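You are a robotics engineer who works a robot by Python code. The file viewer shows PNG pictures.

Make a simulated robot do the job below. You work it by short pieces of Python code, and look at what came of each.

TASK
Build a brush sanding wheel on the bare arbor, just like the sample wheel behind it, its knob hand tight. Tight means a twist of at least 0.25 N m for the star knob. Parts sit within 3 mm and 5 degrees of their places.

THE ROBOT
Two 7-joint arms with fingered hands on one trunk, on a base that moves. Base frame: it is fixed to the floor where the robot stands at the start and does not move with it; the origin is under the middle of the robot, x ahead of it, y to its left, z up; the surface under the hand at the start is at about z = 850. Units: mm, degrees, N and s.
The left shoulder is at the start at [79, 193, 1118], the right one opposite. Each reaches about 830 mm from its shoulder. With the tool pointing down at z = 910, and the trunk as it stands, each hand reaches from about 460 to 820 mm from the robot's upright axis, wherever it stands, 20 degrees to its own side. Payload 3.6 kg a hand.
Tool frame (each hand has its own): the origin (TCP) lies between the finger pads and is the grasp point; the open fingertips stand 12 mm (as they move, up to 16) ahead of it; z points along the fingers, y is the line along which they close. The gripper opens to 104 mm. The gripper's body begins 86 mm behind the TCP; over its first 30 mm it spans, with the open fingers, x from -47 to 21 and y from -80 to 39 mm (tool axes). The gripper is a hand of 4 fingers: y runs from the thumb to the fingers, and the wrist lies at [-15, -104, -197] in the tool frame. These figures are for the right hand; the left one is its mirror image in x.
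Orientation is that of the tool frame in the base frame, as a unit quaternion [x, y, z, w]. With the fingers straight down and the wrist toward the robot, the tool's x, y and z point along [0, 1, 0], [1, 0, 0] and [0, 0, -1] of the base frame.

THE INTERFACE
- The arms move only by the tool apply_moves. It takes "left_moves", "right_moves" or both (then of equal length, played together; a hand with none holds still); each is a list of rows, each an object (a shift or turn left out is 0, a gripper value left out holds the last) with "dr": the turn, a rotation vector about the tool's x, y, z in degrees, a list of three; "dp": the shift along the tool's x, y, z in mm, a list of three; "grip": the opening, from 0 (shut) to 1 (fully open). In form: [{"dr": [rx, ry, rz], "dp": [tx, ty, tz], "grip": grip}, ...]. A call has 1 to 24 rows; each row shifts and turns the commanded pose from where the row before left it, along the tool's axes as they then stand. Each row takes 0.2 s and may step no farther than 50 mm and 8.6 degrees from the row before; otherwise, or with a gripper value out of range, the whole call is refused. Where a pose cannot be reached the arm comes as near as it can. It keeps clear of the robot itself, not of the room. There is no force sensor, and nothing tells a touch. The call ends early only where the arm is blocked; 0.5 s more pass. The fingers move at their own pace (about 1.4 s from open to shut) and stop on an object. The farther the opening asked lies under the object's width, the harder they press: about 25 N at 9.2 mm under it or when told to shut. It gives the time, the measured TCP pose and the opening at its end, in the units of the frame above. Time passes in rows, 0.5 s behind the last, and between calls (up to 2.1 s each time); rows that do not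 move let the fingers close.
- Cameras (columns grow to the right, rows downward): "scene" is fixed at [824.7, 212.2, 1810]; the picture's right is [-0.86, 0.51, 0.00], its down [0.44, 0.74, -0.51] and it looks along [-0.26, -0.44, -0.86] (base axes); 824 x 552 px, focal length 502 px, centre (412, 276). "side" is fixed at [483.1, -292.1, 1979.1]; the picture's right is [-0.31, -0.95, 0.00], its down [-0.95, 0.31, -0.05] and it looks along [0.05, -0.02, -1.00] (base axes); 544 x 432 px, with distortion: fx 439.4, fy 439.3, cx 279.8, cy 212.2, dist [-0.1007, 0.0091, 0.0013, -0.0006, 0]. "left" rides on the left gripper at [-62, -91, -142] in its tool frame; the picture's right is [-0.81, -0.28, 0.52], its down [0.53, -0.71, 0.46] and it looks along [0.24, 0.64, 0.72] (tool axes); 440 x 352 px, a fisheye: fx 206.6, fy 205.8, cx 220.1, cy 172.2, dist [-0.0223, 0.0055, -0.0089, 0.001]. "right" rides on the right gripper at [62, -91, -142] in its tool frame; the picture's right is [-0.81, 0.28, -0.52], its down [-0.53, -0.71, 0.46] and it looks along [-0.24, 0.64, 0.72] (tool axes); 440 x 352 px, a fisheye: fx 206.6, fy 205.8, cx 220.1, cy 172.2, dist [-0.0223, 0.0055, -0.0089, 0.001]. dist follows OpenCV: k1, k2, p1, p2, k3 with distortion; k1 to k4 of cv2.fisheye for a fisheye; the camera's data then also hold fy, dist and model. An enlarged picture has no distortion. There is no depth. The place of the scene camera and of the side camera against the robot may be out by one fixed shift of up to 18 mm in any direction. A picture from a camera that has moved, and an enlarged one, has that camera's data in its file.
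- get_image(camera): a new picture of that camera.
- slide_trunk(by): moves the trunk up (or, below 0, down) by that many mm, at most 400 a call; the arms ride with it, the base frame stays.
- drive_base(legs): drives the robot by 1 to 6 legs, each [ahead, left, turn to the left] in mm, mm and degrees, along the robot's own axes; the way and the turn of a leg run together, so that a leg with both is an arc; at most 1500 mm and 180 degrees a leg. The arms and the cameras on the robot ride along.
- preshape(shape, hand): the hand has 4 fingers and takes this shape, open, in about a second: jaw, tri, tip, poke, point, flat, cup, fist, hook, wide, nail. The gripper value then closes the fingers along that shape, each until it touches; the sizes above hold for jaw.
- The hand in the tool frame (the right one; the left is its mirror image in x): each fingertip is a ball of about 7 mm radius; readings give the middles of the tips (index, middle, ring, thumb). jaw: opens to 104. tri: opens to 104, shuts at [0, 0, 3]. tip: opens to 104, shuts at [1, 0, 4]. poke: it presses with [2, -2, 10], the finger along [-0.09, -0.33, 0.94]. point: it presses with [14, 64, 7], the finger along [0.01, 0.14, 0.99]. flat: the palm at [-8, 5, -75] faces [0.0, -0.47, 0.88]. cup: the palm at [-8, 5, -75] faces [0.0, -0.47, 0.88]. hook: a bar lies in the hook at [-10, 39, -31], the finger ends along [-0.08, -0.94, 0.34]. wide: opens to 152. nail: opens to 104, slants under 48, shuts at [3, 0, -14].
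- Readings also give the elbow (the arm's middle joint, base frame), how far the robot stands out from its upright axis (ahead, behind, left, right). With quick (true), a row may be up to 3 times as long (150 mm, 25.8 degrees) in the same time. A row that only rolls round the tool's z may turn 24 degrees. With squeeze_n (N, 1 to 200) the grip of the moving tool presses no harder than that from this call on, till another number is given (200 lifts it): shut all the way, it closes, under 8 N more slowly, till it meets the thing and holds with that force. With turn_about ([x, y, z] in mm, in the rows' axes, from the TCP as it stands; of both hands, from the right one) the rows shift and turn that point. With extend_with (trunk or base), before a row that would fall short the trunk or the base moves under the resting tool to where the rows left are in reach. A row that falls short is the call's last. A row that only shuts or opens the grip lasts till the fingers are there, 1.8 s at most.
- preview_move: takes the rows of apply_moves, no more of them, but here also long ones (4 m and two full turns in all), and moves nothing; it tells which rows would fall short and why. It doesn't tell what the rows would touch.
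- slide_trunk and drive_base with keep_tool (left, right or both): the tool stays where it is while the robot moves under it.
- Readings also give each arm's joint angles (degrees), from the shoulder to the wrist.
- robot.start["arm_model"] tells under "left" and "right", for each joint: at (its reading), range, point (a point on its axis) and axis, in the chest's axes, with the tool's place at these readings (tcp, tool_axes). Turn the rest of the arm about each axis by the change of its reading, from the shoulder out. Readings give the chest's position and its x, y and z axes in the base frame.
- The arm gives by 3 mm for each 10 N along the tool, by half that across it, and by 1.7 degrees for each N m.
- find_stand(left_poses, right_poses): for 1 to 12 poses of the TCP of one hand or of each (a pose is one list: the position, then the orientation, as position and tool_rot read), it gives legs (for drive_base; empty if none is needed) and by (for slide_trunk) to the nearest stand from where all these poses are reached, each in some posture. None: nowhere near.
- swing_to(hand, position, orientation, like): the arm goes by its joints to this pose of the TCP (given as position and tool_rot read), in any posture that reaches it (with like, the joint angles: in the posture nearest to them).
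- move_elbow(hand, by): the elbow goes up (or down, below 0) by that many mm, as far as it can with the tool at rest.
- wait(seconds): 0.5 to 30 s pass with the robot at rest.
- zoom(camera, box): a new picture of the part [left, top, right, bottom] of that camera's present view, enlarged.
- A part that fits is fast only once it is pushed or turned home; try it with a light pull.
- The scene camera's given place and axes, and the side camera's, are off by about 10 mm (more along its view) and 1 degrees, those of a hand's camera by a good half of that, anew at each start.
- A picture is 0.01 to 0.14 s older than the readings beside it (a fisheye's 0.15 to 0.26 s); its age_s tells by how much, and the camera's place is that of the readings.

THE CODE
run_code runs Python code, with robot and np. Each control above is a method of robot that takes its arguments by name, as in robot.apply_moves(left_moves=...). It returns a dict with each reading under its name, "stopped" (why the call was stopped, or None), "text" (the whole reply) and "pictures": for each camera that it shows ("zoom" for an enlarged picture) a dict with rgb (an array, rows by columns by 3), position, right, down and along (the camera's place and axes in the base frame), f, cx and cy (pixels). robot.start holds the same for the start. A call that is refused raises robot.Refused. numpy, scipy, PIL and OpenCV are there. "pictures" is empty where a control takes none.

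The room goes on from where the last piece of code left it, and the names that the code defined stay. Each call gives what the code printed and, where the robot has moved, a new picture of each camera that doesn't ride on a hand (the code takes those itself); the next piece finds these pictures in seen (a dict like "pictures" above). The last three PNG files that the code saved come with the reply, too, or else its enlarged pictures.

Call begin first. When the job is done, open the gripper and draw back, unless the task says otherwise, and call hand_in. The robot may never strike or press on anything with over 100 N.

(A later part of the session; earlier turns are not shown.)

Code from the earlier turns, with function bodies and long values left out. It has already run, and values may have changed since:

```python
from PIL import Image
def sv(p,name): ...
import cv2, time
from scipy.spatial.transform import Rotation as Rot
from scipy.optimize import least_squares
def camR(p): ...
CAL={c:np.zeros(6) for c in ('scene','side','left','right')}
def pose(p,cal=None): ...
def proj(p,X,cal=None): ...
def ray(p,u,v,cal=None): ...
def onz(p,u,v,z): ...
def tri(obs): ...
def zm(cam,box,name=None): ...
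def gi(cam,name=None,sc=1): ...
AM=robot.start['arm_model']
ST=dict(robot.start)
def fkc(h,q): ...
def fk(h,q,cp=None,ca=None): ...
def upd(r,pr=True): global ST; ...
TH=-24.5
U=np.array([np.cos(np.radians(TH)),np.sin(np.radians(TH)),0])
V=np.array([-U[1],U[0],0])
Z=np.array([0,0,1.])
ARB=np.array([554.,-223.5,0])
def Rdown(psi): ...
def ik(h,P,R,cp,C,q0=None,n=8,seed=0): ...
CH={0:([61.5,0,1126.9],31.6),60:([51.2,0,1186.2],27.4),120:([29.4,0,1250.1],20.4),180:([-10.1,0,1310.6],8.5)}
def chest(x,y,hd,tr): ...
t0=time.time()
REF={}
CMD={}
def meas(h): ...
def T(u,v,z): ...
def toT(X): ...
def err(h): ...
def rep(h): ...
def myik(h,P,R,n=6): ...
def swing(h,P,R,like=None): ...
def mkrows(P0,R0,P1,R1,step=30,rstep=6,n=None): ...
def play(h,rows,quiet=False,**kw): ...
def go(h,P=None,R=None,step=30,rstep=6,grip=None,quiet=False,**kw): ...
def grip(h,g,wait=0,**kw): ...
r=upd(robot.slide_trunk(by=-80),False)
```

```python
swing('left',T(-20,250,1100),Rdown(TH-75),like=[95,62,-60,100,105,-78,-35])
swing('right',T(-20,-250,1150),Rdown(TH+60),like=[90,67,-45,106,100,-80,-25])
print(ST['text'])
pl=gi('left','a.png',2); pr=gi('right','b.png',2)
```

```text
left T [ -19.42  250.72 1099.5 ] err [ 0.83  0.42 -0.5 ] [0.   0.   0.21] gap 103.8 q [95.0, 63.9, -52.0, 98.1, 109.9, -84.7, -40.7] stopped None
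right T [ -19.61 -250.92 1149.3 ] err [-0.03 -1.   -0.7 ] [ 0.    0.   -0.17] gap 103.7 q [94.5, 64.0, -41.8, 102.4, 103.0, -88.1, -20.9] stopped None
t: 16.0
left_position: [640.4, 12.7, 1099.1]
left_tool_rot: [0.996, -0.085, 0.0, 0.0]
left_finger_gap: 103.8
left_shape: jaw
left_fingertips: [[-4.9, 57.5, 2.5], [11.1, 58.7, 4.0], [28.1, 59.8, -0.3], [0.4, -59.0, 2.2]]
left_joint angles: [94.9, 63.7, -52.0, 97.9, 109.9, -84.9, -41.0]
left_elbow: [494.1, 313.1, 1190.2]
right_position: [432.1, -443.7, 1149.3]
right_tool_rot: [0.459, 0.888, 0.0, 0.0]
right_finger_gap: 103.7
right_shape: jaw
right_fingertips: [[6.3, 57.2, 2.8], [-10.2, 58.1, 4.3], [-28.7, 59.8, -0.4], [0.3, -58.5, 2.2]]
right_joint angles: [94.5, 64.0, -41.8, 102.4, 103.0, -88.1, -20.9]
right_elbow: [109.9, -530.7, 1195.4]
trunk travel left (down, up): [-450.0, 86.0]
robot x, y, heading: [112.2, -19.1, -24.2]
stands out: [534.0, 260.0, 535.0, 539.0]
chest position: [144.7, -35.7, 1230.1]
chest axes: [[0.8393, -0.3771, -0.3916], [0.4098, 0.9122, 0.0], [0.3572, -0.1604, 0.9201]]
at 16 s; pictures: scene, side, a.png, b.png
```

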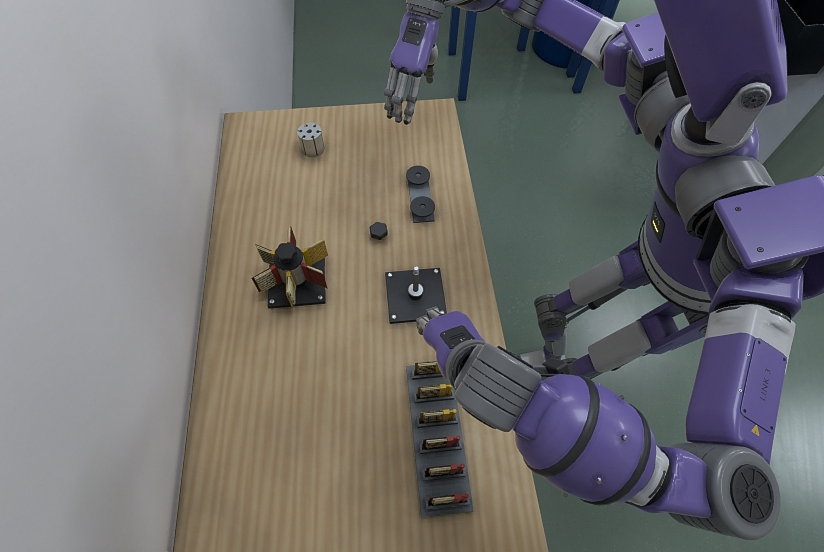

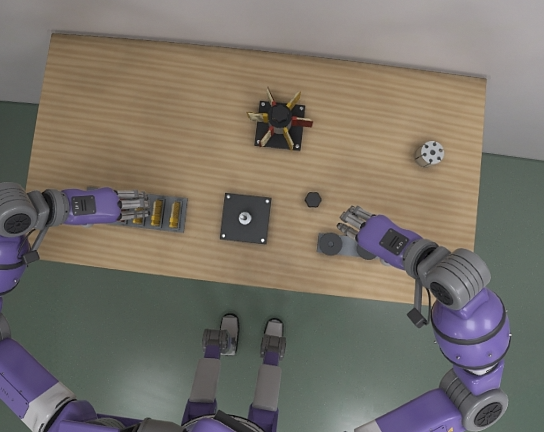

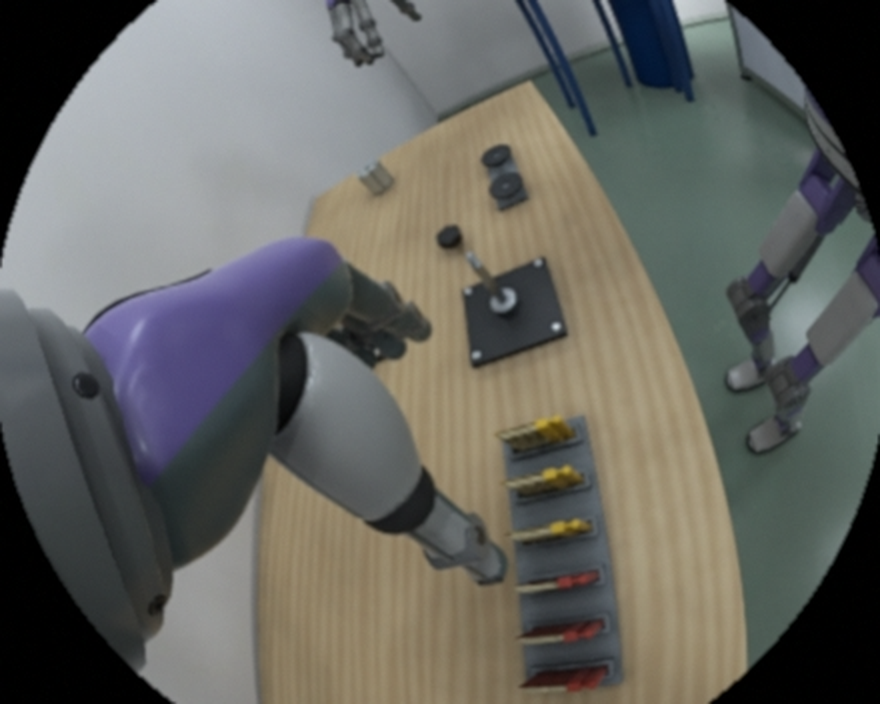

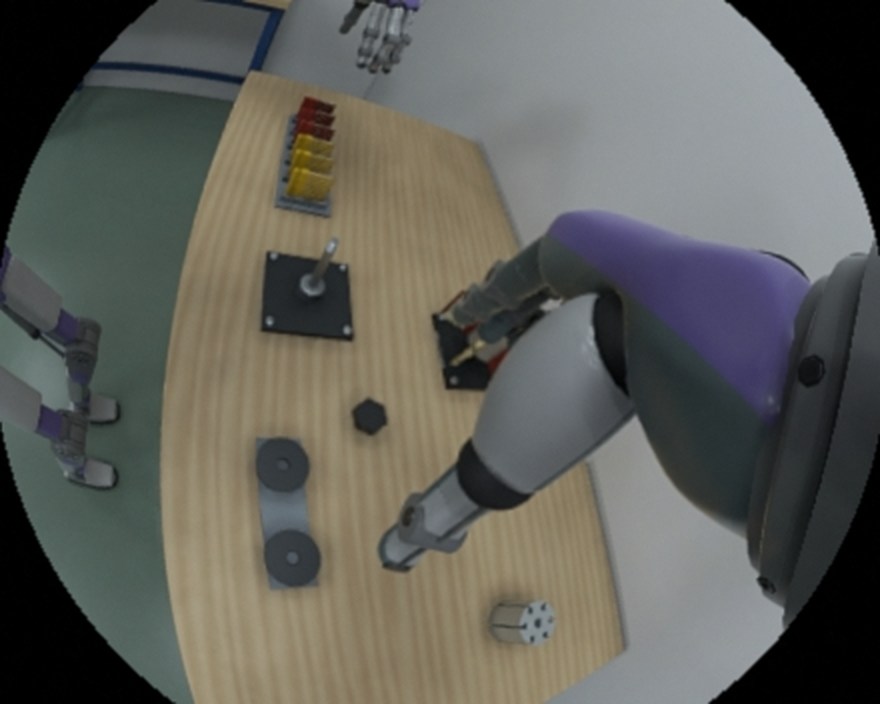

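```python
SIZE={'scene':(824,552),'side':(544,432),'left':(440,352),'right':(440,352)}
def tag(p):
    h=p['cam']
    if h in('left','right'):
        p['cmd']=(CMD[h][0].copy(),CMD[h][1].copy()); p['meas']=meas(h)
    return p
def zat(full,X,half,name=None):
    """zoom round the 3D point X, half = half width in mm"""
    c=proj(full,X)[0]; o,R=pose(full); d=np.linalg.norm(np.asarray(X)-o)
    s=max(half/d*full['f'],10); W,H=SIZE[full['cam']]
    sx=s*(W/H if full['cam'] in('scene','side') else 1)
    box=[max(0,c[0]-sx),max(0,c[1]-s),min(W,c[0]+sx),min(H,c[1]+s)]
    return tag(zm(full['cam'],box,name))
def ortho(p,C,half,res=0.1,ax=None):
    """picture laid onto the plane through C; rows run along -ax[1], columns along ax[0]"""
    a,b=(-V,U) if ax is None else ax
    hx,hy=(half,half) if np.isscalar(half) else half
    gx=np.arange(-round(hx/res),round(hx/res)+1)*res; gy=np.arange(-round(hy/res),round(hy/res)+1)*res
    xx,yy=np.meshgrid(gx,gy)
    X=np.asarray(C)+xx.reshape(-1,1)*a-yy.reshape(-1,1)*b
    uv=(proj(p,X)-0.5).astype(np.float32).reshape(len(gy),len(gx),2)
    return cv2.remap(p['rgb'],uv[...,0],uv[...,1],cv2.INTER_CUBIC)
def mont(ims,name,cols=4):
    h=max(i.shape[0] for i in ims); w=max(i.shape[1] for i in ims); rows=(len(ims)+cols-1)//cols
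    M=np.zeros((rows*(h+4),min(cols,len(ims))*(w+4),3),np.uint8)
    for k,i in enumerate(ims): M[k//cols*(h+4):k//cols*(h+4)+i.shape[0],k%cols*(w+4):k%cols*(w+4)+i.shape[1]]=i
    Image.fromarray(M).save(name)
FE={'b0':np.array([578.6,-290.5,864]),'b1':np.array([487.3,-248.6,864]),'b2':np.array([528.9,-157.3,864]),'b3':np.array([620.8,-199.5,864]),
    'tip':np.array([553.8,-223.1,967.8]),'w1':np.array([425.3,-407.6,880.2]),'w2':np.array([385.6,-493.7,883.4]),'hub':np.array([563.2,-712.8,929.6])}
t0=time.time(); ims=[]
for f in (pl,pr):
    for k in ('b0','b1','b2','b3'):
        z=zat(f,FE[k],30); ims.append(ortho(z,FE[k],18,0.15)); print(z['f'],z['rgb'].shape)
print(time.time()-t0)
for f in (REF['sc_arb'],REF['sd_arb']):
    for k in ('b0','b1','b2','b3'): ims.append(ortho(f,FE[k],18,0.15))
mont(ims,'a.png')
for h,p in(('left',pl),('right',pr)):
    P,R=meas(h); print(R.T@(p['position']-P), (R.T@camR(p)).T.round(4).tolist())
```

```text
1641.4 (440, 440, 3)
1641.4 (440, 440, 3)
1641.4 (440, 440, 3)
1641.4 (440, 440, 3)
1641.4 (440, 440, 3)
1641.4 (440, 440, 3)
1641.4 (440, 440, 3)
1641.4 (440, 440, 3)
5.2516491413116455
[ -63.74  -90.41 -141.2 ] [[-0.8104, -0.275, 0.5172], [0.5326, -0.7137, 0.455], [0.244, 0.6442, 0.7249]]
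[  62.39  -90.61 -141.8 ] [[-0.8097, 0.2765, -0.5176], [-0.5334, -0.7145, 0.4527], [-0.2446, 0.6427, 0.7261]]
at 16 s; pictures: a.png
```

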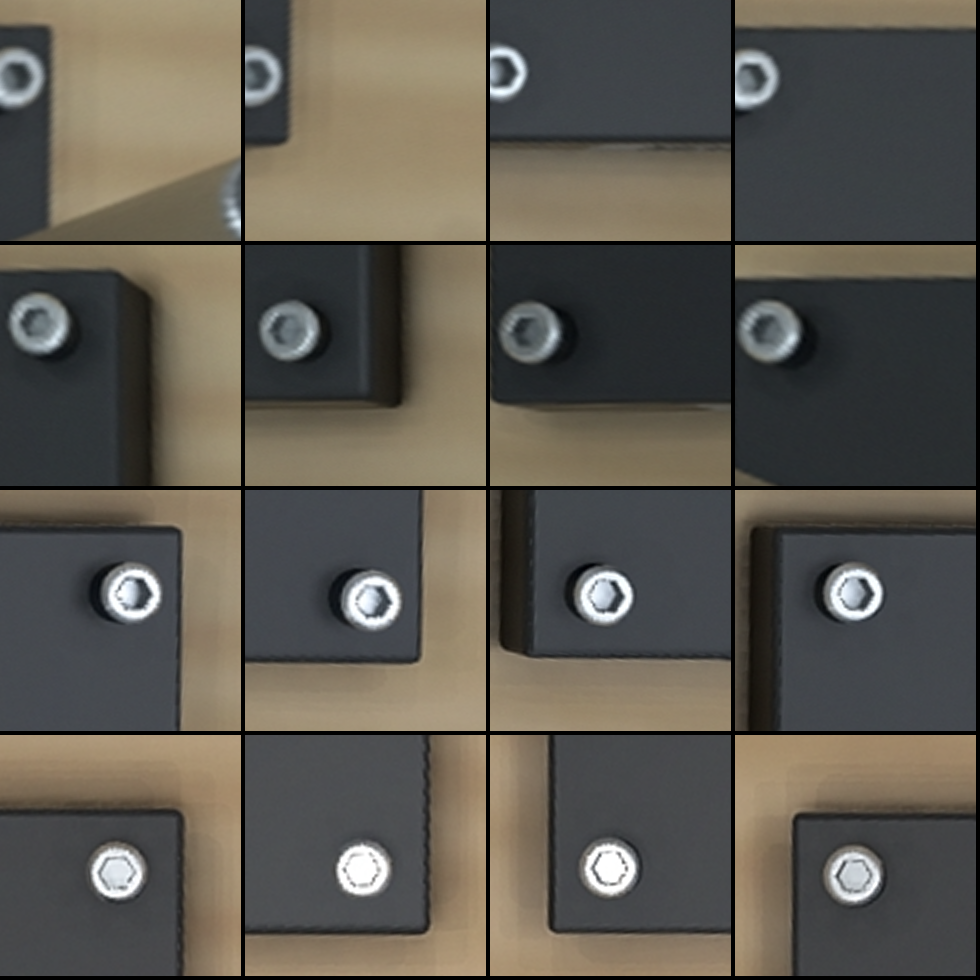

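```python
from scipy import ndimage as ndi
def gray(im): return im.astype(np.float32).mean(2)
def edge_circle(p,C,r,win=1.0,sign=-1,n=72,ang=None,chan=None,it=3,fixr=False,ax=None,minfrac=0.25):
    """fit a circle in the plane z=C[2]; sign=-1: darker outside; 0: either"""
    a,b=(U,V) if ax is None else ax
    g=gray(p['rgb']) if chan is None else chan(p['rgb'].astype(np.float32)); C=np.array(C,float)
    th=np.radians(np.linspace(0,360,n,endpoint=False) if ang is None else np.asarray(ang,float))
    D=np.outer(np.cos(th),a)+np.outer(np.sin(th),b)
    for k in range(it):
        s=np.arange(-win,win+1e-6,0.04)
        X=C+D[:,None,:]*(r+s)[None,:,None]
        uv=proj(p,X.reshape(-1,3))-0.5
        I=ndi.map_coordinates(g,[uv[:,1],uv[:,0]],order=1,mode='nearest').reshape(len(th),-1)
        G=ndi.gaussian_filter1d(I,4,axis=1,order=1,mode='nearest'); G=np.abs(G) if sign==0 else G*sign
        j=G.argmax(1); w=G.max(1); ok=(j>0)&(j<len(s)-1)&(w>minfrac*np.percentile(w,70))
        if ok.sum()<8: return None
        rr=r+s[j][ok]; A=np.c_[np.cos(th),np.sin(th),np.ones(len(th))][ok]
        if fixr: A=A[:,:2]
        sol=least_squares(lambda x:A@x-(rr-r),np.zeros(A.shape[1]),loss='cauchy',f_scale=0.12)
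        C=C+sol.x[0]*a+sol.x[1]*b
        if not fixr: r=r+sol.x[2]
    return C,r,float(np.median(np.abs(sol.fun))),float((np.abs(sol.fun)<0.3).sum()/len(th))
def find_disc(p,C,r,search,bright=True):
    res=0.2; im=gray(ortho(p,C,search+r*1.6,res)); k=int(r*1.5/res)
    yy,xx=np.mgrid[-k:k+1,-k:k+1]; t=(np.hypot(xx,yy)*res<r).astype(np.float32)
    m=cv2.matchTemplate(im,t if bright else 1-t,cv2.TM_CCOEFF_NORMED); j=np.unravel_index(m.argmax(),m.shape)
    return np.array(C)+(j[1]-(m.shape[1]-1)/2)*res*(-V)-(j[0]-(m.shape[0]-1)/2)*res*U, float(m.max())
SH=14*V+6*U
for k in FE: FE[k]=FE[k]+SH
FE.update({'s0':np.array([732.7,-316.7,864])+SH,'s1':np.array([824.2,-358.5,864])+SH})
FE['s2']=FE['s0']-100*V; FE['s3']=FE['s1']-100*V
VIEWS=[]
def look(h,keys,search=12):
    f=tag(gi(h)); obs={}; zs={}
    for k in keys:
        c=proj(f,FE[k])[0]
        if np.hypot(c[0]-220,c[1]-172)>195 or not(12<c[1]<340): continue
        z=zat(f,FE[k],24); r0=4.3 if k!='tip' else 3.8
        C,sc=find_disc(z,FE[k],r0,search); e=edge_circle(z,C,r0,1.0)
        if e is None or sc<0.6 or e[3]<0.7: print(k,'bad',round(sc,2),None if e is None else round(e[3],2),end='; '); continue
        o,d=ray(z,*proj(z,e[0])[0]); obs[k]=(pose(z)[1].T@d); zs[k]=z
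        print(k,(toT(e[0])[:2]).round(1),round(e[1],2),end='; ')
    print(); VIEWS.append({'cam':h,'f':f,'obs':obs,'zs':zs})
    P,R=CMD[h]; print('   mount by cmd',R.T@(f['position']-P), np.degrees(Rot.from_matrix(R.T@camR(f)).as_rotvec()))
BK=['b0','b1','b2','b3','s0','s1','s2','s3']
def Rt(psi,rx=0,ry=0): return Rdown(TH+psi)@Rot.from_rotvec(np.radians([rx,ry,0])).as_matrix()
look('left',BK)
for P,R in [(T(30,120,1050),Rt(-90)),(T(60,60,1040),Rt(-110)),(T(60,40,1060),Rt(-50)),(T(40,100,1060),Rt(-70,0,20))]:
    go('left',P,R); look('left',BK)
```

```text
b0 [ 56.6 -34.7] 4.43; b1 [-43.5 -33.3] 4.4; b2 [-43.1  66.3] 3.73; b3 [57.1 65.6] 4.35; s0 bad 0.66 0.46; s1 bad 0.27 0.51; s2 bad 0.44 0.43; s3 bad 0.26 0.42; 
   mount by cmd [ -62.49  -91.25 -140.3 ] [ -33.25  -48.24 -142.28]
left T [  30.78  121.28 1050.2 ] err [1.24 0.85 0.2 ] [ 0.11 -0.02  0.01] gap 103.8 q [97.2, 40.3, -59.4, 85.6, 103.3, -83.8, -47.5] stopped None
b0 [ 59.3 -35.2] 4.45; b1 bad 0.81 0.64; b2 [-41.3  66.2] 3.73; b3 [59.4 65.9] 4.36; s0 bad 0.36 0.42; s1 bad 0.44 0.29; s2 bad 0.29 0.4; s3 bad 0.32 0.33; 
   mount by cmd [ -61.98  -91.48 -141.3 ] [ -33.41  -48.12 -142.61]
left T [  59.99   60.31 1039.4 ] err [ 0.12  0.28 -0.6 ] [-0.11  0.04 -0.17] gap 103.8 q [101.4, 22.1, -61.6, 62.2, 104.4, -93.9, -69.9] stopped None
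b0 [ 59.3 -36.1] 3.69; b1 [-40.2 -32.7] 4.32; b2 [-38.2  66.6] 3.72; b3 [61.7 64.6] 4.19; s0 [210.5   0.5] 4.46; s1 bad 0.3 0.46; s2 bad 0.17 0.43; s3 bad 0.42 0.28; 
   mount by cmd [ -62.32  -91.7  -139.6 ] [ -33.42  -48.34 -142.24]
left T [  60.12   39.05 1059.7 ] err [-0.29 -0.92 -0.3 ] [0.   0.   0.01] gap 103.8 q [101.7, 34.7, -67.2, 96.6, 76.6, -70.4, 8.7] stopped None
b0 [ 54.3 -35. ] 4.34; b1 [-46.2 -34.4] 3.69; b2 [-45.5  65.7] 3.68; b3 [55.2 65.3] 4.25; s0 [205.6   3.8] 4.46; s1 bad 0.36 0.47; s2 bad 0.59 0.51; s3 bad 0.54 0.44; 
   mount by cmd [ -62.1   -91.09 -142.1 ] [ -33.29  -48.31 -142.43]
left T [  40.22  100.31 1059.6 ] err [ 0.33  0.19 -0.4 ] [-0.01 -0.28 -0.15] gap 103.8 q [99.2, 47.7, -66.4, 111.2, 74.6, -65.5, -15.3] stopped None
b0 bad 0.59 0.43; b1 bad 0.59 0.38; b2 bad 0.28 0.51; b3 [57.7 74.7] 4.35; s0 [208.6   6.8] 4.56; s1 bad 0.5 0.36; s2 [202.5 -92.6] 4.44; s3 bad 0.44 0.26; 
   mount by cmd [ -63.58  -90.51 -140.52] [ -33.64  -48.04 -142.19]
at 23 s; pictures: scene, side, 110_zoom.png, 111_zoom.png, 112_zoom.png
```

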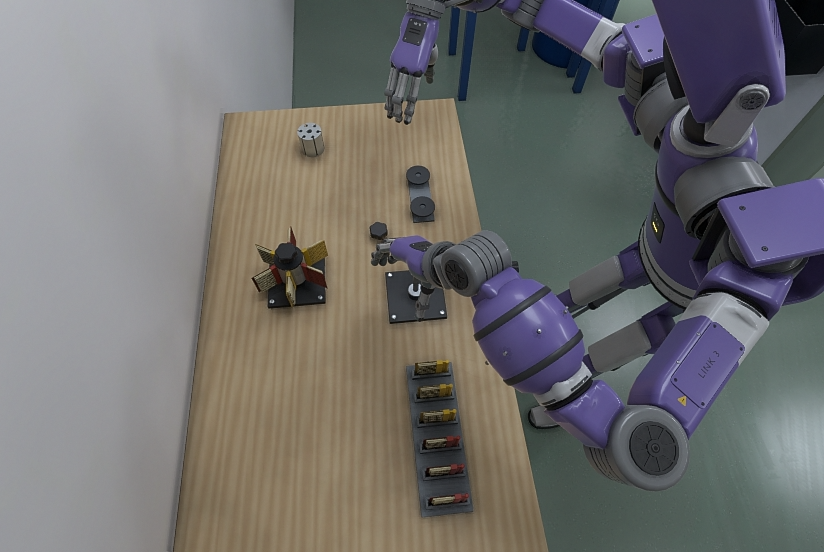

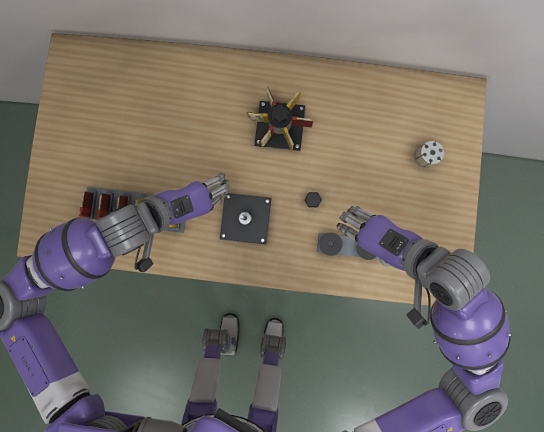

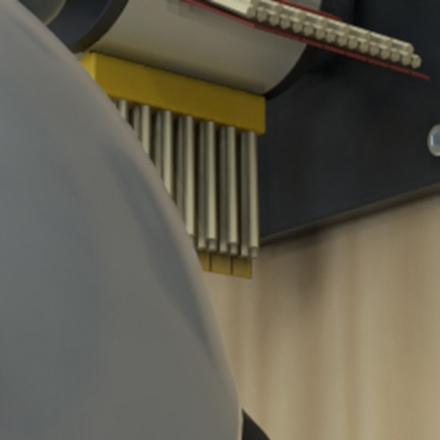

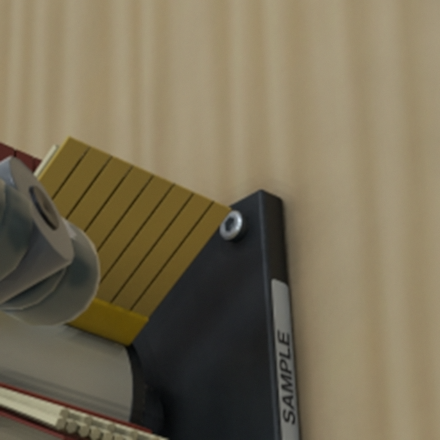

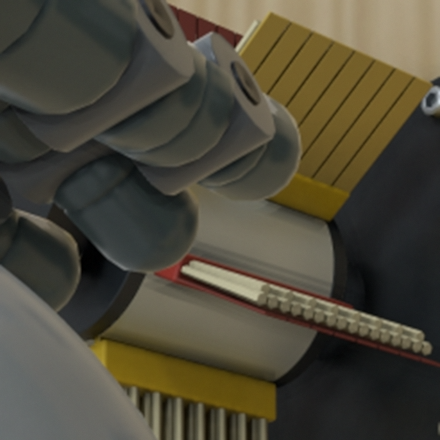

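```python
go('left',T(60,60,1070),Rt(-80,0,-20)); look('left',['b0','b1','b2','b3'],16)
go('left',T(60,100,1070),Rt(-80,20,0)); look('left',['b0','b1','b2','b3'],16)
go('left',T(-20,300,1100),Rt(-80))
look('right',['b0','b1','b2','b3','s2'],16)
for P,R in [(T(30,-120,1050),Rt(90)),(T(60,-50,1040),Rt(110)),(T(60,-30,1060),Rt(45)),(T(40,-90,1060),Rt(70,0,-20)),(T(60,-50,1070),Rt(80,0,20)),(T(60,-90,1070),Rt(80,20,0))]:
    go('right',P,R); look('right',['b0','b1','b2','b3','s2'],16)
go('right',T(0,-250,1080),Rt(70))
gi('right','a.png',2);
```

```text
left T [  61.48   59.45 1070.  ] err [ 1.12 -1.12  0.  ] [-0.25  0.   -0.15] gap 103.8 q [104.9, 22.4, -63.8, 56.1, 110.2, -91.2, -38.9] stopped None
b0 [ 58.5 -35. ] 3.72; b1 [-41.2 -33.5] 4.28; b2 bad 0.86 0.65; b3 [58.8 65.6] 3.71; 
   mount by cmd [ -61.01  -90.43 -141.57] [ -33.36  -48.45 -142.  ]
left T [  60.97   99.88 1070.  ] err [ 0.83 -0.51 -0.  ] [-0.05 -0.12  0.01] gap 103.8 q [112.0, 27.6, -73.7, 75.2, 93.8, -90.4, -32.3] stopped None
b0 [ 63.1 -25. ] 4.25; b1 bad 0.87 0.65; b2 [-36.1  75.4] 3.7; b3 [64.6 74.4] 4.23; 
   mount by cmd [ -61.16  -90.32 -141.33] [ -33.58  -48.19 -142.56]
left T [ -20.57  300.75 1099.8 ] err [-0.21  0.92 -0.2 ] [ 0.21 -0.14 -0.2 ] gap 103.8 q [101.8, 67.4, -60.1, 89.7, 116.6, -88.8, -55.1] stopped None
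b0 [ 57.4 -34.1] 4.41; b1 [-44.9 -34.9] 4.44; b2 [-45.2  67.4] 4.54; b3 [57.  68.2] 4.56; s2 [211.2 -94.4] 4.54; 
   mount by cmd [  62.77  -91.11 -141.2 ] [-33.59  48.25 142.61]
right T [  29.42 -120.99 1048.5 ] err [-0.94 -0.66 -1.5 ] [-0.18  0.27 -0.1 ] gap 103.7 q [92.2, 39.1, -51.6, 86.4, 99.0, -88.1, -46.3] stopped None
b0 [ 56.8 -35.4] 4.44; b1 [-45.2 -36.7] 4.45; b2 [-46.4  65.6] 4.57; b3 [55.5 66.8] 4.58; s2 [210.2 -94.5] 4.53; 
   mount by cmd [  61.37  -91.12 -141.4 ] [-33.08  48.02 142.75]
right T [  60.02  -51.88 1039.7 ] err [-0.76 -1.72 -0.3 ] [0.13 0.34 0.03] gap 103.7 q [98.5, 20.4, -55.5, 62.7, 99.2, -96.6, -68.0] stopped None
b0 [ 56.9 -37.1] 4.3; b1 bad 0.87 0.67; b2 [-47.8  64. ] 4.59; b3 [54.8 65.9] 4.57; s2 [211.2 -95.8] 4.54; 
   mount by cmd [  62.75  -91.83 -140.5 ] [-33.09  48.56 142.52]
right T [  59.29  -29.79 1060.1 ] err [-0.56  0.48  0.1 ] [ 0.   0.  -0.3] gap 103.7 q [95.9, 32.0, -59.7, 98.8, 68.0, -76.6, 15.2] stopped None
b0 [ 56.4 -39.6] 4.19; b1 [-46.2 -37.9] 3.68; b2 bad 0.88 0.67; b3 [57.5 62.7] 4.56; s2 bad 0.48 0.38; 
   mount by cmd [  63.14  -91.54 -140.4 ] [-33.43  48.2  142.83]
right T [  40.95  -89.37 1059.9 ] err [ 1.12  0.18 -0.1 ] [-0.11  0.14  0.09] gap 103.7 q [92.9, 45.2, -58.7, 111.5, 71.4, -70.4, -15.7] stopped None
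b0 [ 53.5 -38.5] 4.38; b1 bad 0.9 0.64; b2 [-49.9  61.7] 4.55; b3 [52.  63.3] 4.54; s2 [207.8 -97.5] 4.59; 
   mount by cmd [  63.64  -92.04 -140.22] [-33.35  48.13 142.32]
right T [  61.36  -50.72 1069.7 ] err [ 0.94 -1.22 -0.3 ] [ 0.18 -0.19  0.34] gap 103.7 q [101.2, 21.0, -56.1, 57.4, 103.5, -93.9, -36.7] stopped None
b0 [ 58.1 -38. ] 4.27; b1 [-45.2 -38.2] 3.75; b2 [-45.8  64.9] 4.59; b3 [57.2 65.2] 4.57; s2 [211.7 -98.4] 4.51; 
   mount by cmd [  61.28  -91.35 -141.69] [-33.45  48.19 142.17]
right T [  59.98  -88.93 1070.1 ] err [0.42 0.98 0.1 ] [ 0.19 -0.04 -0.25] gap 103.7 q [107.8, 26.3, -66.6, 75.8, 88.9, -94.2, -31.0] stopped None
b0 [ 60.  -47.5] 4.23; b1 bad 0.88 0.65; b2 [-42.8  51.1] 4.44; b3 [58.1 53.2] 4.48; s2 bad 0.39 0.53; 
   mount by cmd [  62.51  -91.36 -141.27] [-33.35  48.48 142.64]
right T [   0.15 -250.16 1079.9 ] err [ 0.07 -0.21 -0.1 ] [-0.26 -0.02 -0.06] gap 103.7 q [91.2, 62.9, -50.1, 96.8, 105.2, -81.9, -38.0] stopped None
at 40 s; pictures: scene, side, a.png
```

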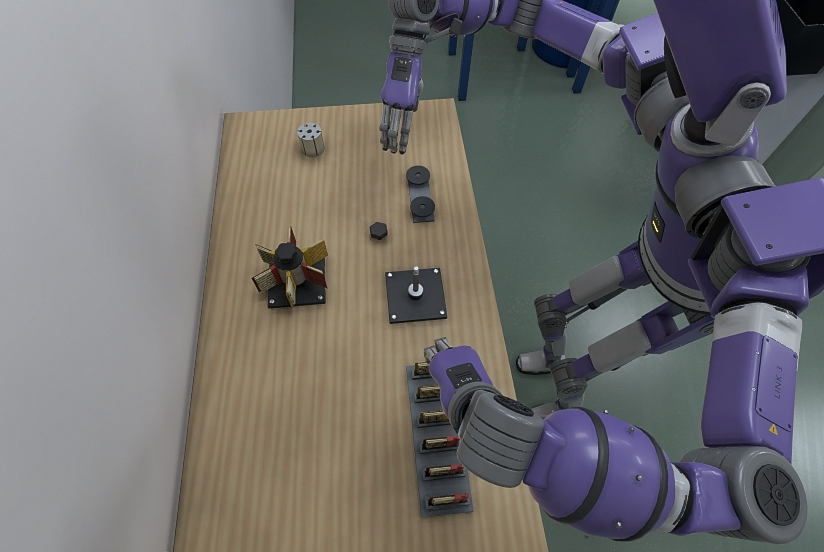

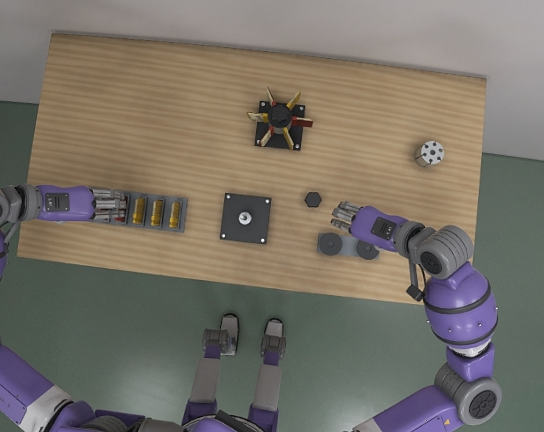

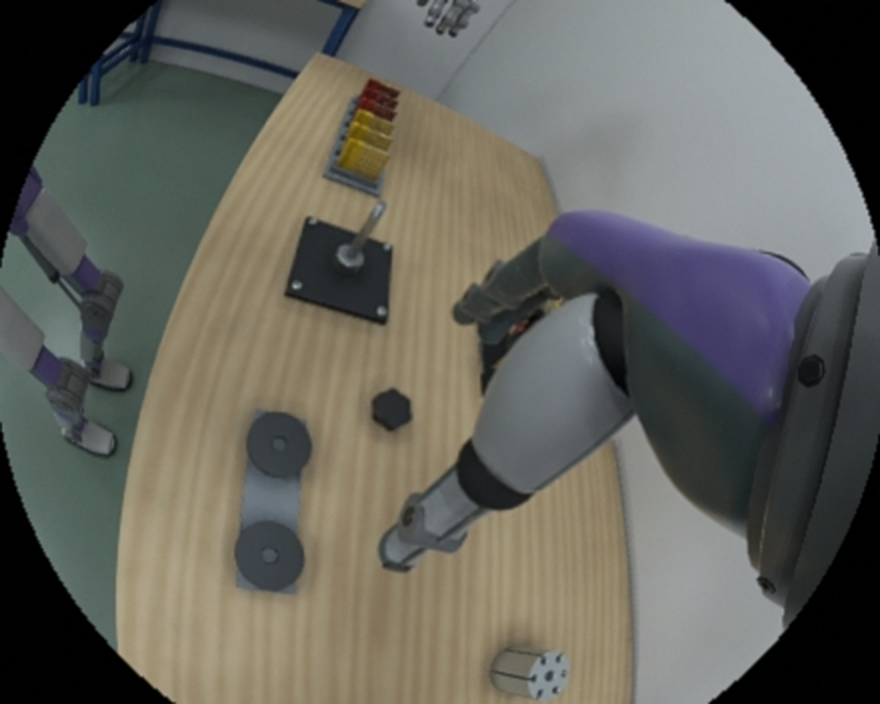

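```python
MN={}
for h in('left','right'):
    vs=[v for v in VIEWS if v['cam']==h]
    MN[h]=(np.array([-62. if h=='left' else 62.,-91,-142]),Rot.from_matrix([v['f']['cmd'][1].T@camR(v['f']) for v in vs]).mean().as_matrix())
    print(h,np.mean([v['f']['cmd'][1].T@(v['f']['position']-v['f']['cmd'][0]) for v in vs],0))
def pose(p,cal=None):
    c=(cal or CAL)[p['cam']]
    if 'cmd' in p:
        P,Rh=p['cmd']; o=P+Rh@MN[p['cam']][0]; R=Rh@MN[p['cam']][1]
    else: o=np.array(p['position'],float); R=camR(p)
    o=o+R@c[:3]; R=R@Rot.from_rotvec(np.radians(c[3:])).as_matrix()
    if 'dv' in p: o=o+p['dv'][:3]; R=Rot.from_rotvec(np.radians(p['dv'][3:])).as_matrix()@R
    return o,R
def BA(views,keys,cams,perview=None,verbose=True):
    nv=len(views)
    def unp(x):
        cal=dict(CAL); 
        for i,c in enumerate(cams): cal[c]=x[6*i:6*i+6]
        k0=6*len(cams); X={k:x[k0+3*i:k0+3*i+3] for i,k in enumerate(keys)}
        return cal,X,x[k0+3*len(keys):].reshape(-1,6)
    def res(x,split=False):
        cal,X,dv=unp(x); out=[]; lab=[]
        for i,v in enumerate(views):
            f={a:b for a,b in v['f'].items() if a!='dv'}
            if perview and 'cmd' in f: f['dv']=dv[i]
            o,R=pose(f,cal)
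            for k,d in v['obs'].items():
                if k not in X: continue
                w=R@d; e=(X[k]-o)-w*((X[k]-o)@w); out.append(e/0.15); lab.append((i,k,e))
        for c in cams: out.append(cal[c]/(np.array([6,6,6,.7,.7,.7]) if c in('left','right') else np.array([15,15,15,1.2,1.2,1.2])))
        if perview: out.append((dv/np.array(perview)).ravel())
        return lab if split else np.concatenate(out)
    x0=np.r_[np.concatenate([CAL[c] for c in cams]),np.concatenate([FE[k] for k in keys]),np.zeros(6*nv if perview else 0)]
    s=least_squares(res,x0,loss='soft_l1',f_scale=2,x_scale=1.0)
    cal,X,dv=unp(s.x); lab=res(s.x,True)
    if verbose:
        for c in cams: print(c,cal[c])
        for k in keys: print(k,toT(X[k]))
        for i,v in enumerate(views): print(i,v['cam'],' '.join(f"{k}:{e@U:.2f},{e@V:.2f},{e[2]:.2f}" for j,k,e in lab if j==i), dv[i] if perview else '')
    return cal,X,dv
cal,X,dv=BA(VIEWS,['b0','b1','b2','b3','s0','s2'],['left','right'])
```

```text
left [ -62.09  -90.97 -140.96]
right [  62.5   -91.48 -140.95]
left [-8.97 -3.22  1.1   0.5   0.67 -1.04]
right [ 2.53  3.51  6.8   0.2  -0.02  1.07]
b0 [ 56.94 -38.87 875.18]
b1 [-41.76 -38.05 875.66]
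b2 [-41.24  60.6  875.7 ]
b3 [ 57.6   60.8  874.25]
s0 [202.4    0.31 876.97]
s2 [201.16 -97.03 874.48]
0 left b0:-0.62,-0.12,-0.14 b1:-0.24,0.61,-0.63 b2:0.40,0.06,0.02 b3:0.09,0.07,-0.01 
1 left b0:0.32,0.48,-0.28 b2:0.97,0.55,-0.30 b3:0.80,0.85,-0.18 
2 left b0:0.62,0.48,-0.26 b1:0.30,-0.26,0.09 b2:-0.66,0.06,0.14 b3:-0.79,1.39,-0.50 s0:0.07,0.44,-0.19 
3 left b0:-0.06,0.25,-0.10 b1:0.15,0.89,-0.29 b2:0.24,0.83,-0.03 b3:0.21,1.18,0.03 s0:-0.17,0.01,-0.13 
4 left b3:1.14,-6.29,2.13 s0:0.79,-1.94,1.66 s2:1.89,0.85,1.10 
5 left b0:-1.89,-2.23,1.05 b1:-2.13,-1.15,1.09 b3:-0.58,-1.43,0.30 
6 left b0:-4.76,-7.34,2.23 b2:-4.45,-6.39,1.37 b3:-4.54,-6.10,0.10 
7 right b0:0.28,0.41,0.37 b1:0.52,0.67,0.51 b2:0.35,-0.34,-0.24 b3:-0.23,-0.31,-0.37 s2:-2.16,3.01,-0.21 
8 right b0:0.60,-0.72,-0.23 b1:-0.75,-0.06,0.00 b2:-0.05,-0.10,-0.08 b3:0.89,-0.44,-0.14 s2:0.03,-0.45,-0.14 
9 right b0:-1.85,-1.09,-0.55 b2:-1.42,-0.04,0.33 b3:-0.59,-0.29,-0.24 s2:-2.48,-1.17,-1.59 
10 right b0:-0.68,-0.20,-0.22 b1:-1.37,-1.68,-0.09 b3:-2.39,1.02,-0.41 
11 right b0:1.91,-1.01,0.56 b2:2.00,-0.39,0.01 b3:1.81,-1.01,0.17 s2:0.23,-0.35,0.17 
12 right b0:0.67,0.51,0.18 b1:0.47,-0.45,-0.24 b2:-0.14,-0.40,-0.20 b3:0.34,0.92,0.54 s2:0.56,2.66,0.55 
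13 right b0:-4.85,10.14,1.04 b2:-5.24,11.35,5.72 b3:-4.50,11.12,4.33
at 40 s; pictures: none, as the robot has not moved
```

```python
OLD=VIEWS; VIEWS=[]
def wait(s=0.6): return upd(robot.wait(seconds=s),False)
go('right',T(60,-90,1070),Rt(80,20,0)); print(ST['t']); look('right',['b0','b2','b3'],16); print(VIEWS[-1]['f']['age_s'])
wait(0.6); rep('right'); look('right',['b0','b2','b3'],16)
wait(1.5); rep('right'); look('right',['b0','b2','b3'],16); print(ST['t'])
```

```text
right T [  60.18  -88.4  1070.5 ] err [0.82 1.38 0.5 ] [-0.02 -0.03  0.14] gap 103.7 q [106.6, 25.6, -65.2, 75.3, 87.6, -95.2, -31.4] stopped None
42.1
b0 [ 57.  -35.6] 4.27; b2 [-46.2  66. ] 4.54; b3 [56.  66.7] 4.55; 
   mount by cmd [  62.39  -90.2  -142.23] [-33.1   48.19 142.33]
0.224
right T [  60.05  -88.13 1070.3 ] err [0.82 1.68 0.3 ] [ 0.16 -0.21  0.15] gap 103.7 q [106.5, 25.7, -65.2, 75.5, 87.6, -95.0, -31.3] stopped None
b0 [ 56.4 -38.8] 4.24; b2 [-46.1  63.5] 4.55; b3 [56.1 63.6] 4.55; 
   mount by cmd [  62.64  -90.19 -141.7 ] [-33.49  48.56 142.22]
right T [  60.05  -88.13 1070.2 ] err [0.82 1.68 0.2 ] [ 0.16 -0.21  0.15] gap 103.7 q [106.5, 25.7, -65.2, 75.5, 87.6, -95.0, -31.3] stopped None
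b0 [ 56.5 -38.6] 4.25; b2 [-46.   63.8] 4.52; b3 [56.1 63.8] 4.52; 
   mount by cmd [  62.64  -90.15 -141.61] [-33.48  48.55 142.23]
44.2
at 44 s; pictures: scene, side, 190_zoom.png, 191_zoom.png, 192_zoom.png
```

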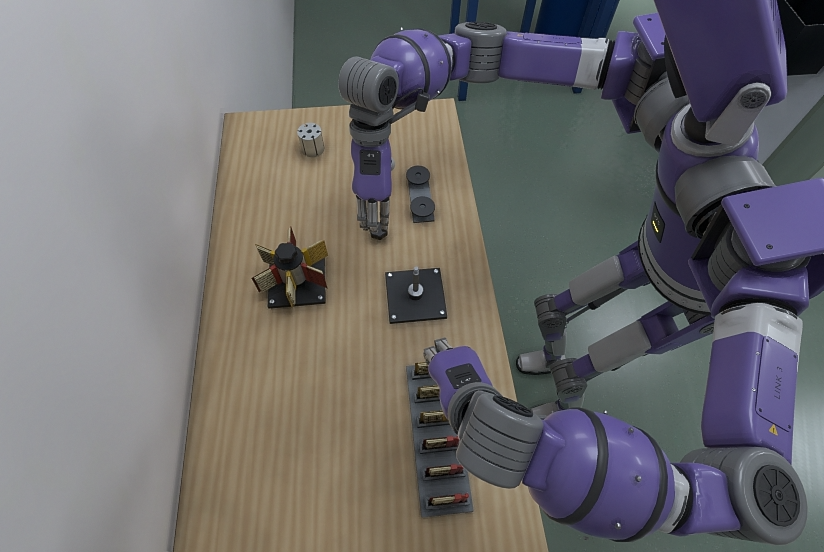

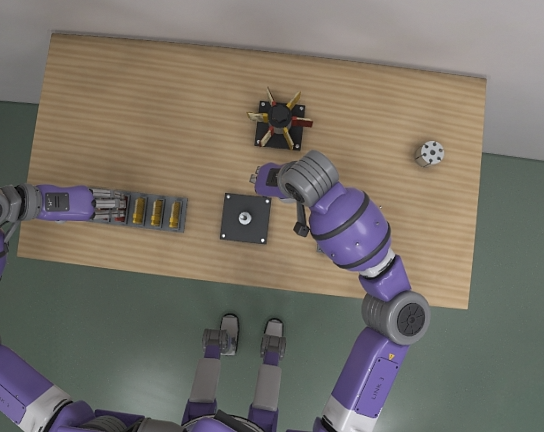

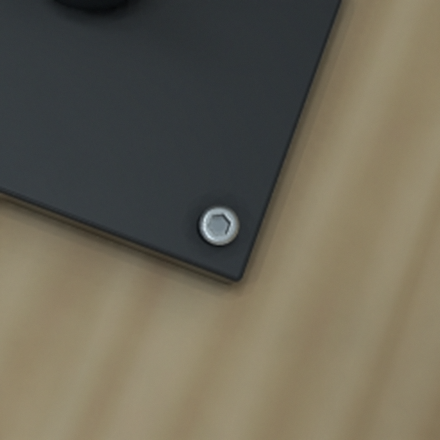

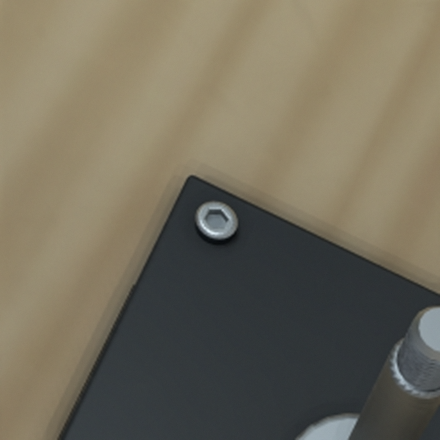

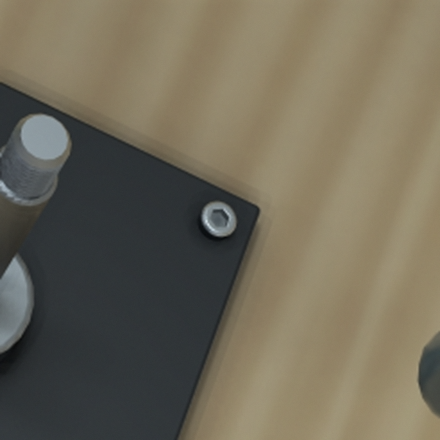

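```python
VIEWS=VIEWS[-1:]
FE['b0']=T(57,-37,867);FE['b1']=T(-43,-37,867);FE['b2']=T(-43,63,867);FE['b3']=T(57,63,867);FE['tip']=T(7,13,970)
FE['s0']=T(207,3,867); FE['s2']=T(207,-97,867)
KK=['b0','b1','b2','b3','tip']
for P,R in [(T(30,-120,1050),Rt(90)),(T(60,-50,1040),Rt(110)),(T(60,-30,1060),Rt(45)),(T(40,-90,1060),Rt(70,0,-20)),(T(60,-50,1070),Rt(80,0,20)),(T(30,-40,1070),Rt(15)),(T(0,-130,1010),Rt(70,-15,0))]:
    go('right',P,R,quiet=True); wait(1.2); look('right',KK+['s2'],12)
go('right',T(0,-130,1080),Rt(70),quiet=True)
go('right',T(0,-280,1080),Rt(70))
for P,R in [(T(30,120,1050),Rt(-90)),(T(60,60,1040),Rt(-110)),(T(60,40,1060),Rt(-45)),(T(40,100,1060),Rt(-70,0,20)),(T(60,60,1070),Rt(-80,0,-20)),(T(60,100,1070),Rt(-80,20,0)),(T(30,60,1070),Rt(-15)),(T(0,140,1020),Rt(-70,-15,0))]:
    go('left',P,R,quiet=True); wait(1.2); look('left',KK+['s0'],12)
go('left',T(0,140,1080),Rt(-70),quiet=True)
go('left',T(-20,300,1100),Rt(-80))
cal,X,dv=BA(VIEWS,KK+['s0','s2'],['left','right'])
```

```text
b0 [ 53.8 -39.1] 4.37; b1 [-48.1 -40. ] 4.43; b2 [-48.9  62. ] 4.55; b3 [52.8 62.8] 4.56; tip bad 0.6 0.49; s2 [206.8 -98.7] 4.53; 
   mount by cmd [  61.36  -91.88 -141.8 ] [-33.71  48.34 142.7 ]
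b0 [ 54.7 -39.1] 4.31; b1 [-47.3 -39.7] 4.27; b2 [-48.1  62.9] 4.57; b3 [54.  63.2] 4.55; tip bad 0.58 0.46; s2 [207.1 -99.6] 4.5; 
   mount by cmd [  63.37  -91.67 -141.1 ] [-33.81  48.03 142.5 ]
b0 [ 57.9 -38.6] 4.18; b1 [-44.5 -39.1] 3.67; b2 bad 0.88 0.67; b3 [57.  63.3] 4.54; tip [ 5.7 12.4] 4.08; s2 bad 0.48 0.32; 
   mount by cmd [  61.5   -91.73 -141.  ] [-33.27  48.03 142.74]
b0 [ 54.2 -39.2] 4.3; b1 bad 0.9 0.67; b2 [-47.6  61.4] 4.54; b3 [53.7 62.2] 4.51; tip bad 0.58 0.46; s2 [206.5 -99.1] 4.53; 
   mount by cmd [  62.57  -90.49 -143.13] [-33.22  48.14 142.56]
b0 [ 57.4 -41.4] 4.24; b1 bad 0.86 0.62; b2 [-44.7  59.9] 4.5; b3 [56.8 60.5] 4.52; tip [5.6 9.8] 4.01; s2 [ 209.9 -101.6] 4.52; 
   mount by cmd [  61.03  -89.77 -141.03] [-33.4   48.42 142.6 ]
b0 [ 56.9 -39.3] 4.52; b1 bad 0.91 0.6; b2 [-45.1  62. ] 3.71; b3 [56.5 62.3] 4.52; tip [ 6.5 11.9] 4.08; s2 [ 209.8 -100. ] 4.51; 
   mount by cmd [  62.71  -90.81 -140.5 ] [-33.58  48.68 142.36]
b0 [ 56.1 -38.5] 4.54; b1 [-46.1 -39. ] 4.5; b2 [-46.2  63.1] 4.57; b3 [56.  63.8] 4.59; tip bad 0.58 0.39; s2 [209.7 -99.2] 4.62; 
   mount by cmd [  62.52  -90.49 -142.37] [-33.41  48.13 142.5 ]
right T [   2.13 -279.81 1078.  ] err [ 2.01 -0.71 -2.  ] [ 0.13 -0.3   0.09] gap 103.7 q [101.1, 68.0, -64.6, 93.1, 112.6, -77.9, -45.6] stopped None
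b0 [ 60.3 -34.2] 4.4; b1 [-39.8 -33.6] 3.73; b2 bad 0.84 0.65; b3 [60.5 66.4] 4.33; tip [ 9.  17.9] 3.96; s0 bad 0.33 0.33; 
   mount by cmd [ -62.46  -89.39 -141.4 ] [ -33.23  -48.3  -142.35]
b0 [ 61.3 -33.8] 3.67; b1 [-38.4 -32.3] 3.69; b2 [-37.5  67.5] 3.73; b3 [62.4 66.8] 4.19; tip [11.  18.6] 3.95; s0 [212.2   4.8] 4.46; 
   mount by cmd [ -62.68  -90.64 -140.4 ] [ -33.44  -48.61 -142.43]
b0 [ 54.4 -34.4] 4.29; b1 [-45.  -33.9] 3.66; b2 [-44.5  65. ] 3.65; b3 [55.1 64.7] 4.4; tip [ 3.4 15.1] 3.91; s0 [204.9   4.1] 4.46; 
   mount by cmd [ -61.17  -92.78 -142.8 ] [ -33.14  -48.45 -142.44]
b0 [ 54.5 -33.6] 4.37; b1 [-45.2 -32.2] 3.66; b2 [-43.9  67.7] 4.17; b3 [55.7 66. ] 4.34; tip [ 3.5 17.8] 3.92; s0 [205.7   3.6] 4.48; 
   mount by cmd [ -63.93  -90.68 -140.75] [ -33.51  -48.31 -142.76]
b0 [ 58.8 -34.7] 3.69; b1 [-40.6 -33.7] 3.73; b2 [-40.   65.7] 3.72; b3 bad 0.79 0.58; tip [ 8.3 17.3] 3.95; s0 bad 0.2 0.39; 
   mount by cmd [ -61.88  -90.38 -142.21] [ -33.37  -48.04 -142.52]
b0 [ 56.9 -36. ] 3.97; b1 [-43.6 -34.5] 3.74; b2 [-42.4  65.7] 3.75; b3 [58.1 64.8] 4.2; tip [ 6.4 15.6] 4.0; s0 bad 0.31 0.38; 
   mount by cmd [ -62.06  -90.37 -141.85] [ -33.48  -48.4  -142.55]
b0 [ 50.4 -36.2] 4.34; b1 [-48.7 -35.7] 3.65; b2 [-47.9  63.2] 3.61; b3 [51.4 62.8] 4.43; tip [ 0.2 12.5] 3.91; s0 [200.1   2.3] 4.4; 
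   mount by cmd [ -61.04  -91.57 -143.  ] [ -33.19  -48.54 -142.4 ]
b0 [ 54.5 -30.9] 4.44; b1 [-44.3 -29.8] 4.35; b2 [-44.3  68.2] 3.67; b3 [54.5 68. ] 4.37; tip [ 2.6 22.1] 3.92; s0 bad 0.28 0.38; 
   mount by cmd [ -62.5   -91.62 -143.3 ] [ -33.17  -48.23 -142.29]
left T [ -18.52  300.59 1101.4 ] err [ 1.59 -0.08  1.4 ] [-0.2   0.26 -0.09] gap 103.8 q [110.7, 68.4, -73.2, 88.7, 120.7, -85.1, -57.6] stopped None
left [-3.72 -6.31  4.82 -0.36  0.57 -0.61]
right [-0.5   5.98  5.46  0.2  -0.04  0.23]
b0 [ 57.31 -41.13 864.  ]
b1 [-43.09 -41.03 864.42]
b2 [-43.31  59.08 864.46]
b3 [ 57.1   59.44 864.31]
tip [  7.5    8.6  965.93]
s0 [210.57  -1.7  859.94]
s2 [ 205.98 -101.21  865.93]
0 right b0:-0.69,1.25,0.15 b2:-0.67,0.32,0.23 b3:-0.85,0.92,0.30 
1 right b0:1.51,-0.31,0.23 b1:1.94,0.62,0.23 b2:2.44,-0.06,-0.19 b3:2.21,-0.53,0.12 s2:0.73,-0.40,0.39 
2 right b0:0.18,-1.46,-0.53 b1:0.47,-0.92,-0.47 b2:0.73,-1.56,-1.28 b3:0.62,-1.41,-0.95 s2:-0.01,-1.38,-0.26 
3 right b0:-1.28,-0.50,-0.43 b1:-0.61,0.01,-0.01 b3:-0.76,-0.59,-0.44 tip:0.20,-0.72,-0.15 
4 right b0:-0.51,0.31,-0.14 b2:-0.14,0.24,0.14 b3:-0.30,0.08,-0.09 s2:-0.38,-0.00,-0.37 
5 right b0:-0.02,1.35,0.37 b2:0.07,1.02,0.56 b3:0.09,1.08,0.61 tip:0.91,0.70,0.30 s2:-0.39,1.30,-0.05 
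6 right b0:0.82,0.44,0.27 b2:1.15,0.36,0.17 b3:0.85,0.38,0.40 tip:0.99,-0.03,0.33 s2:0.02,-0.01,0.02 
7 right b0:0.12,-0.52,-0.31 b1:0.36,-0.04,0.05 b2:0.25,-0.51,-0.52 b3:0.08,-0.58,-0.60 s2:0.04,0.20,0.14 
8 left b0:-1.77,-0.56,-0.07 b1:-1.62,0.20,-0.10 b3:-1.58,-0.70,-0.13 tip:-1.42,0.03,-0.27 
9 left b0:-0.55,-1.23,0.72 b1:-0.30,-1.52,1.01 b2:-0.58,-1.98,0.73 b3:-1.24,-1.88,0.46 tip:0.07,-0.85,0.57 s0:-0.42,-0.45,-0.01 
10 left b0:-0.57,0.08,-0.19 b1:-0.62,0.61,-0.17 b2:-0.71,0.59,0.01 b3:-0.57,0.61,-0.16 tip:-0.57,0.38,-0.19 s0:-0.22,-0.02,-0.16 
11 left b0:0.77,0.52,0.05 b1:0.87,0.50,-0.17 b2:0.17,-0.23,0.09 b3:0.38,0.55,0.03 tip:0.38,0.50,-0.15 s0:0.44,1.84,-0.43 
12 left b0:-0.02,0.27,-0.14 b1:-0.22,0.21,-0.06 b2:-0.48,0.20,0.06 tip:0.01,0.04,-0.02 
13 left b0:0.38,0.10,0.02 b1:0.45,0.05,-0.07 b2:0.15,-0.06,-0.01 b3:-0.05,-0.01,-0.01 tip:0.42,0.18,-0.06 
14 left b0:0.29,-0.27,0.15 b1:0.03,0.05,-0.01 b2:-0.23,0.17,0.00 b3:0.25,0.41,0.13 tip:-0.15,-0.33,-0.03 s0:0.64,-0.58,0.54 
15 left b0:0.36,-0.32,0.51 b1:0.04,-0.20,0.21 b2:0.10,0.18,-0.09 b3:0.58,-0.15,0.42 tip:-0.07,-0.05,0.03
at 99 s; pictures: scene, side, 328_zoom.png, 329_zoom.png, 330_zoom.png
```

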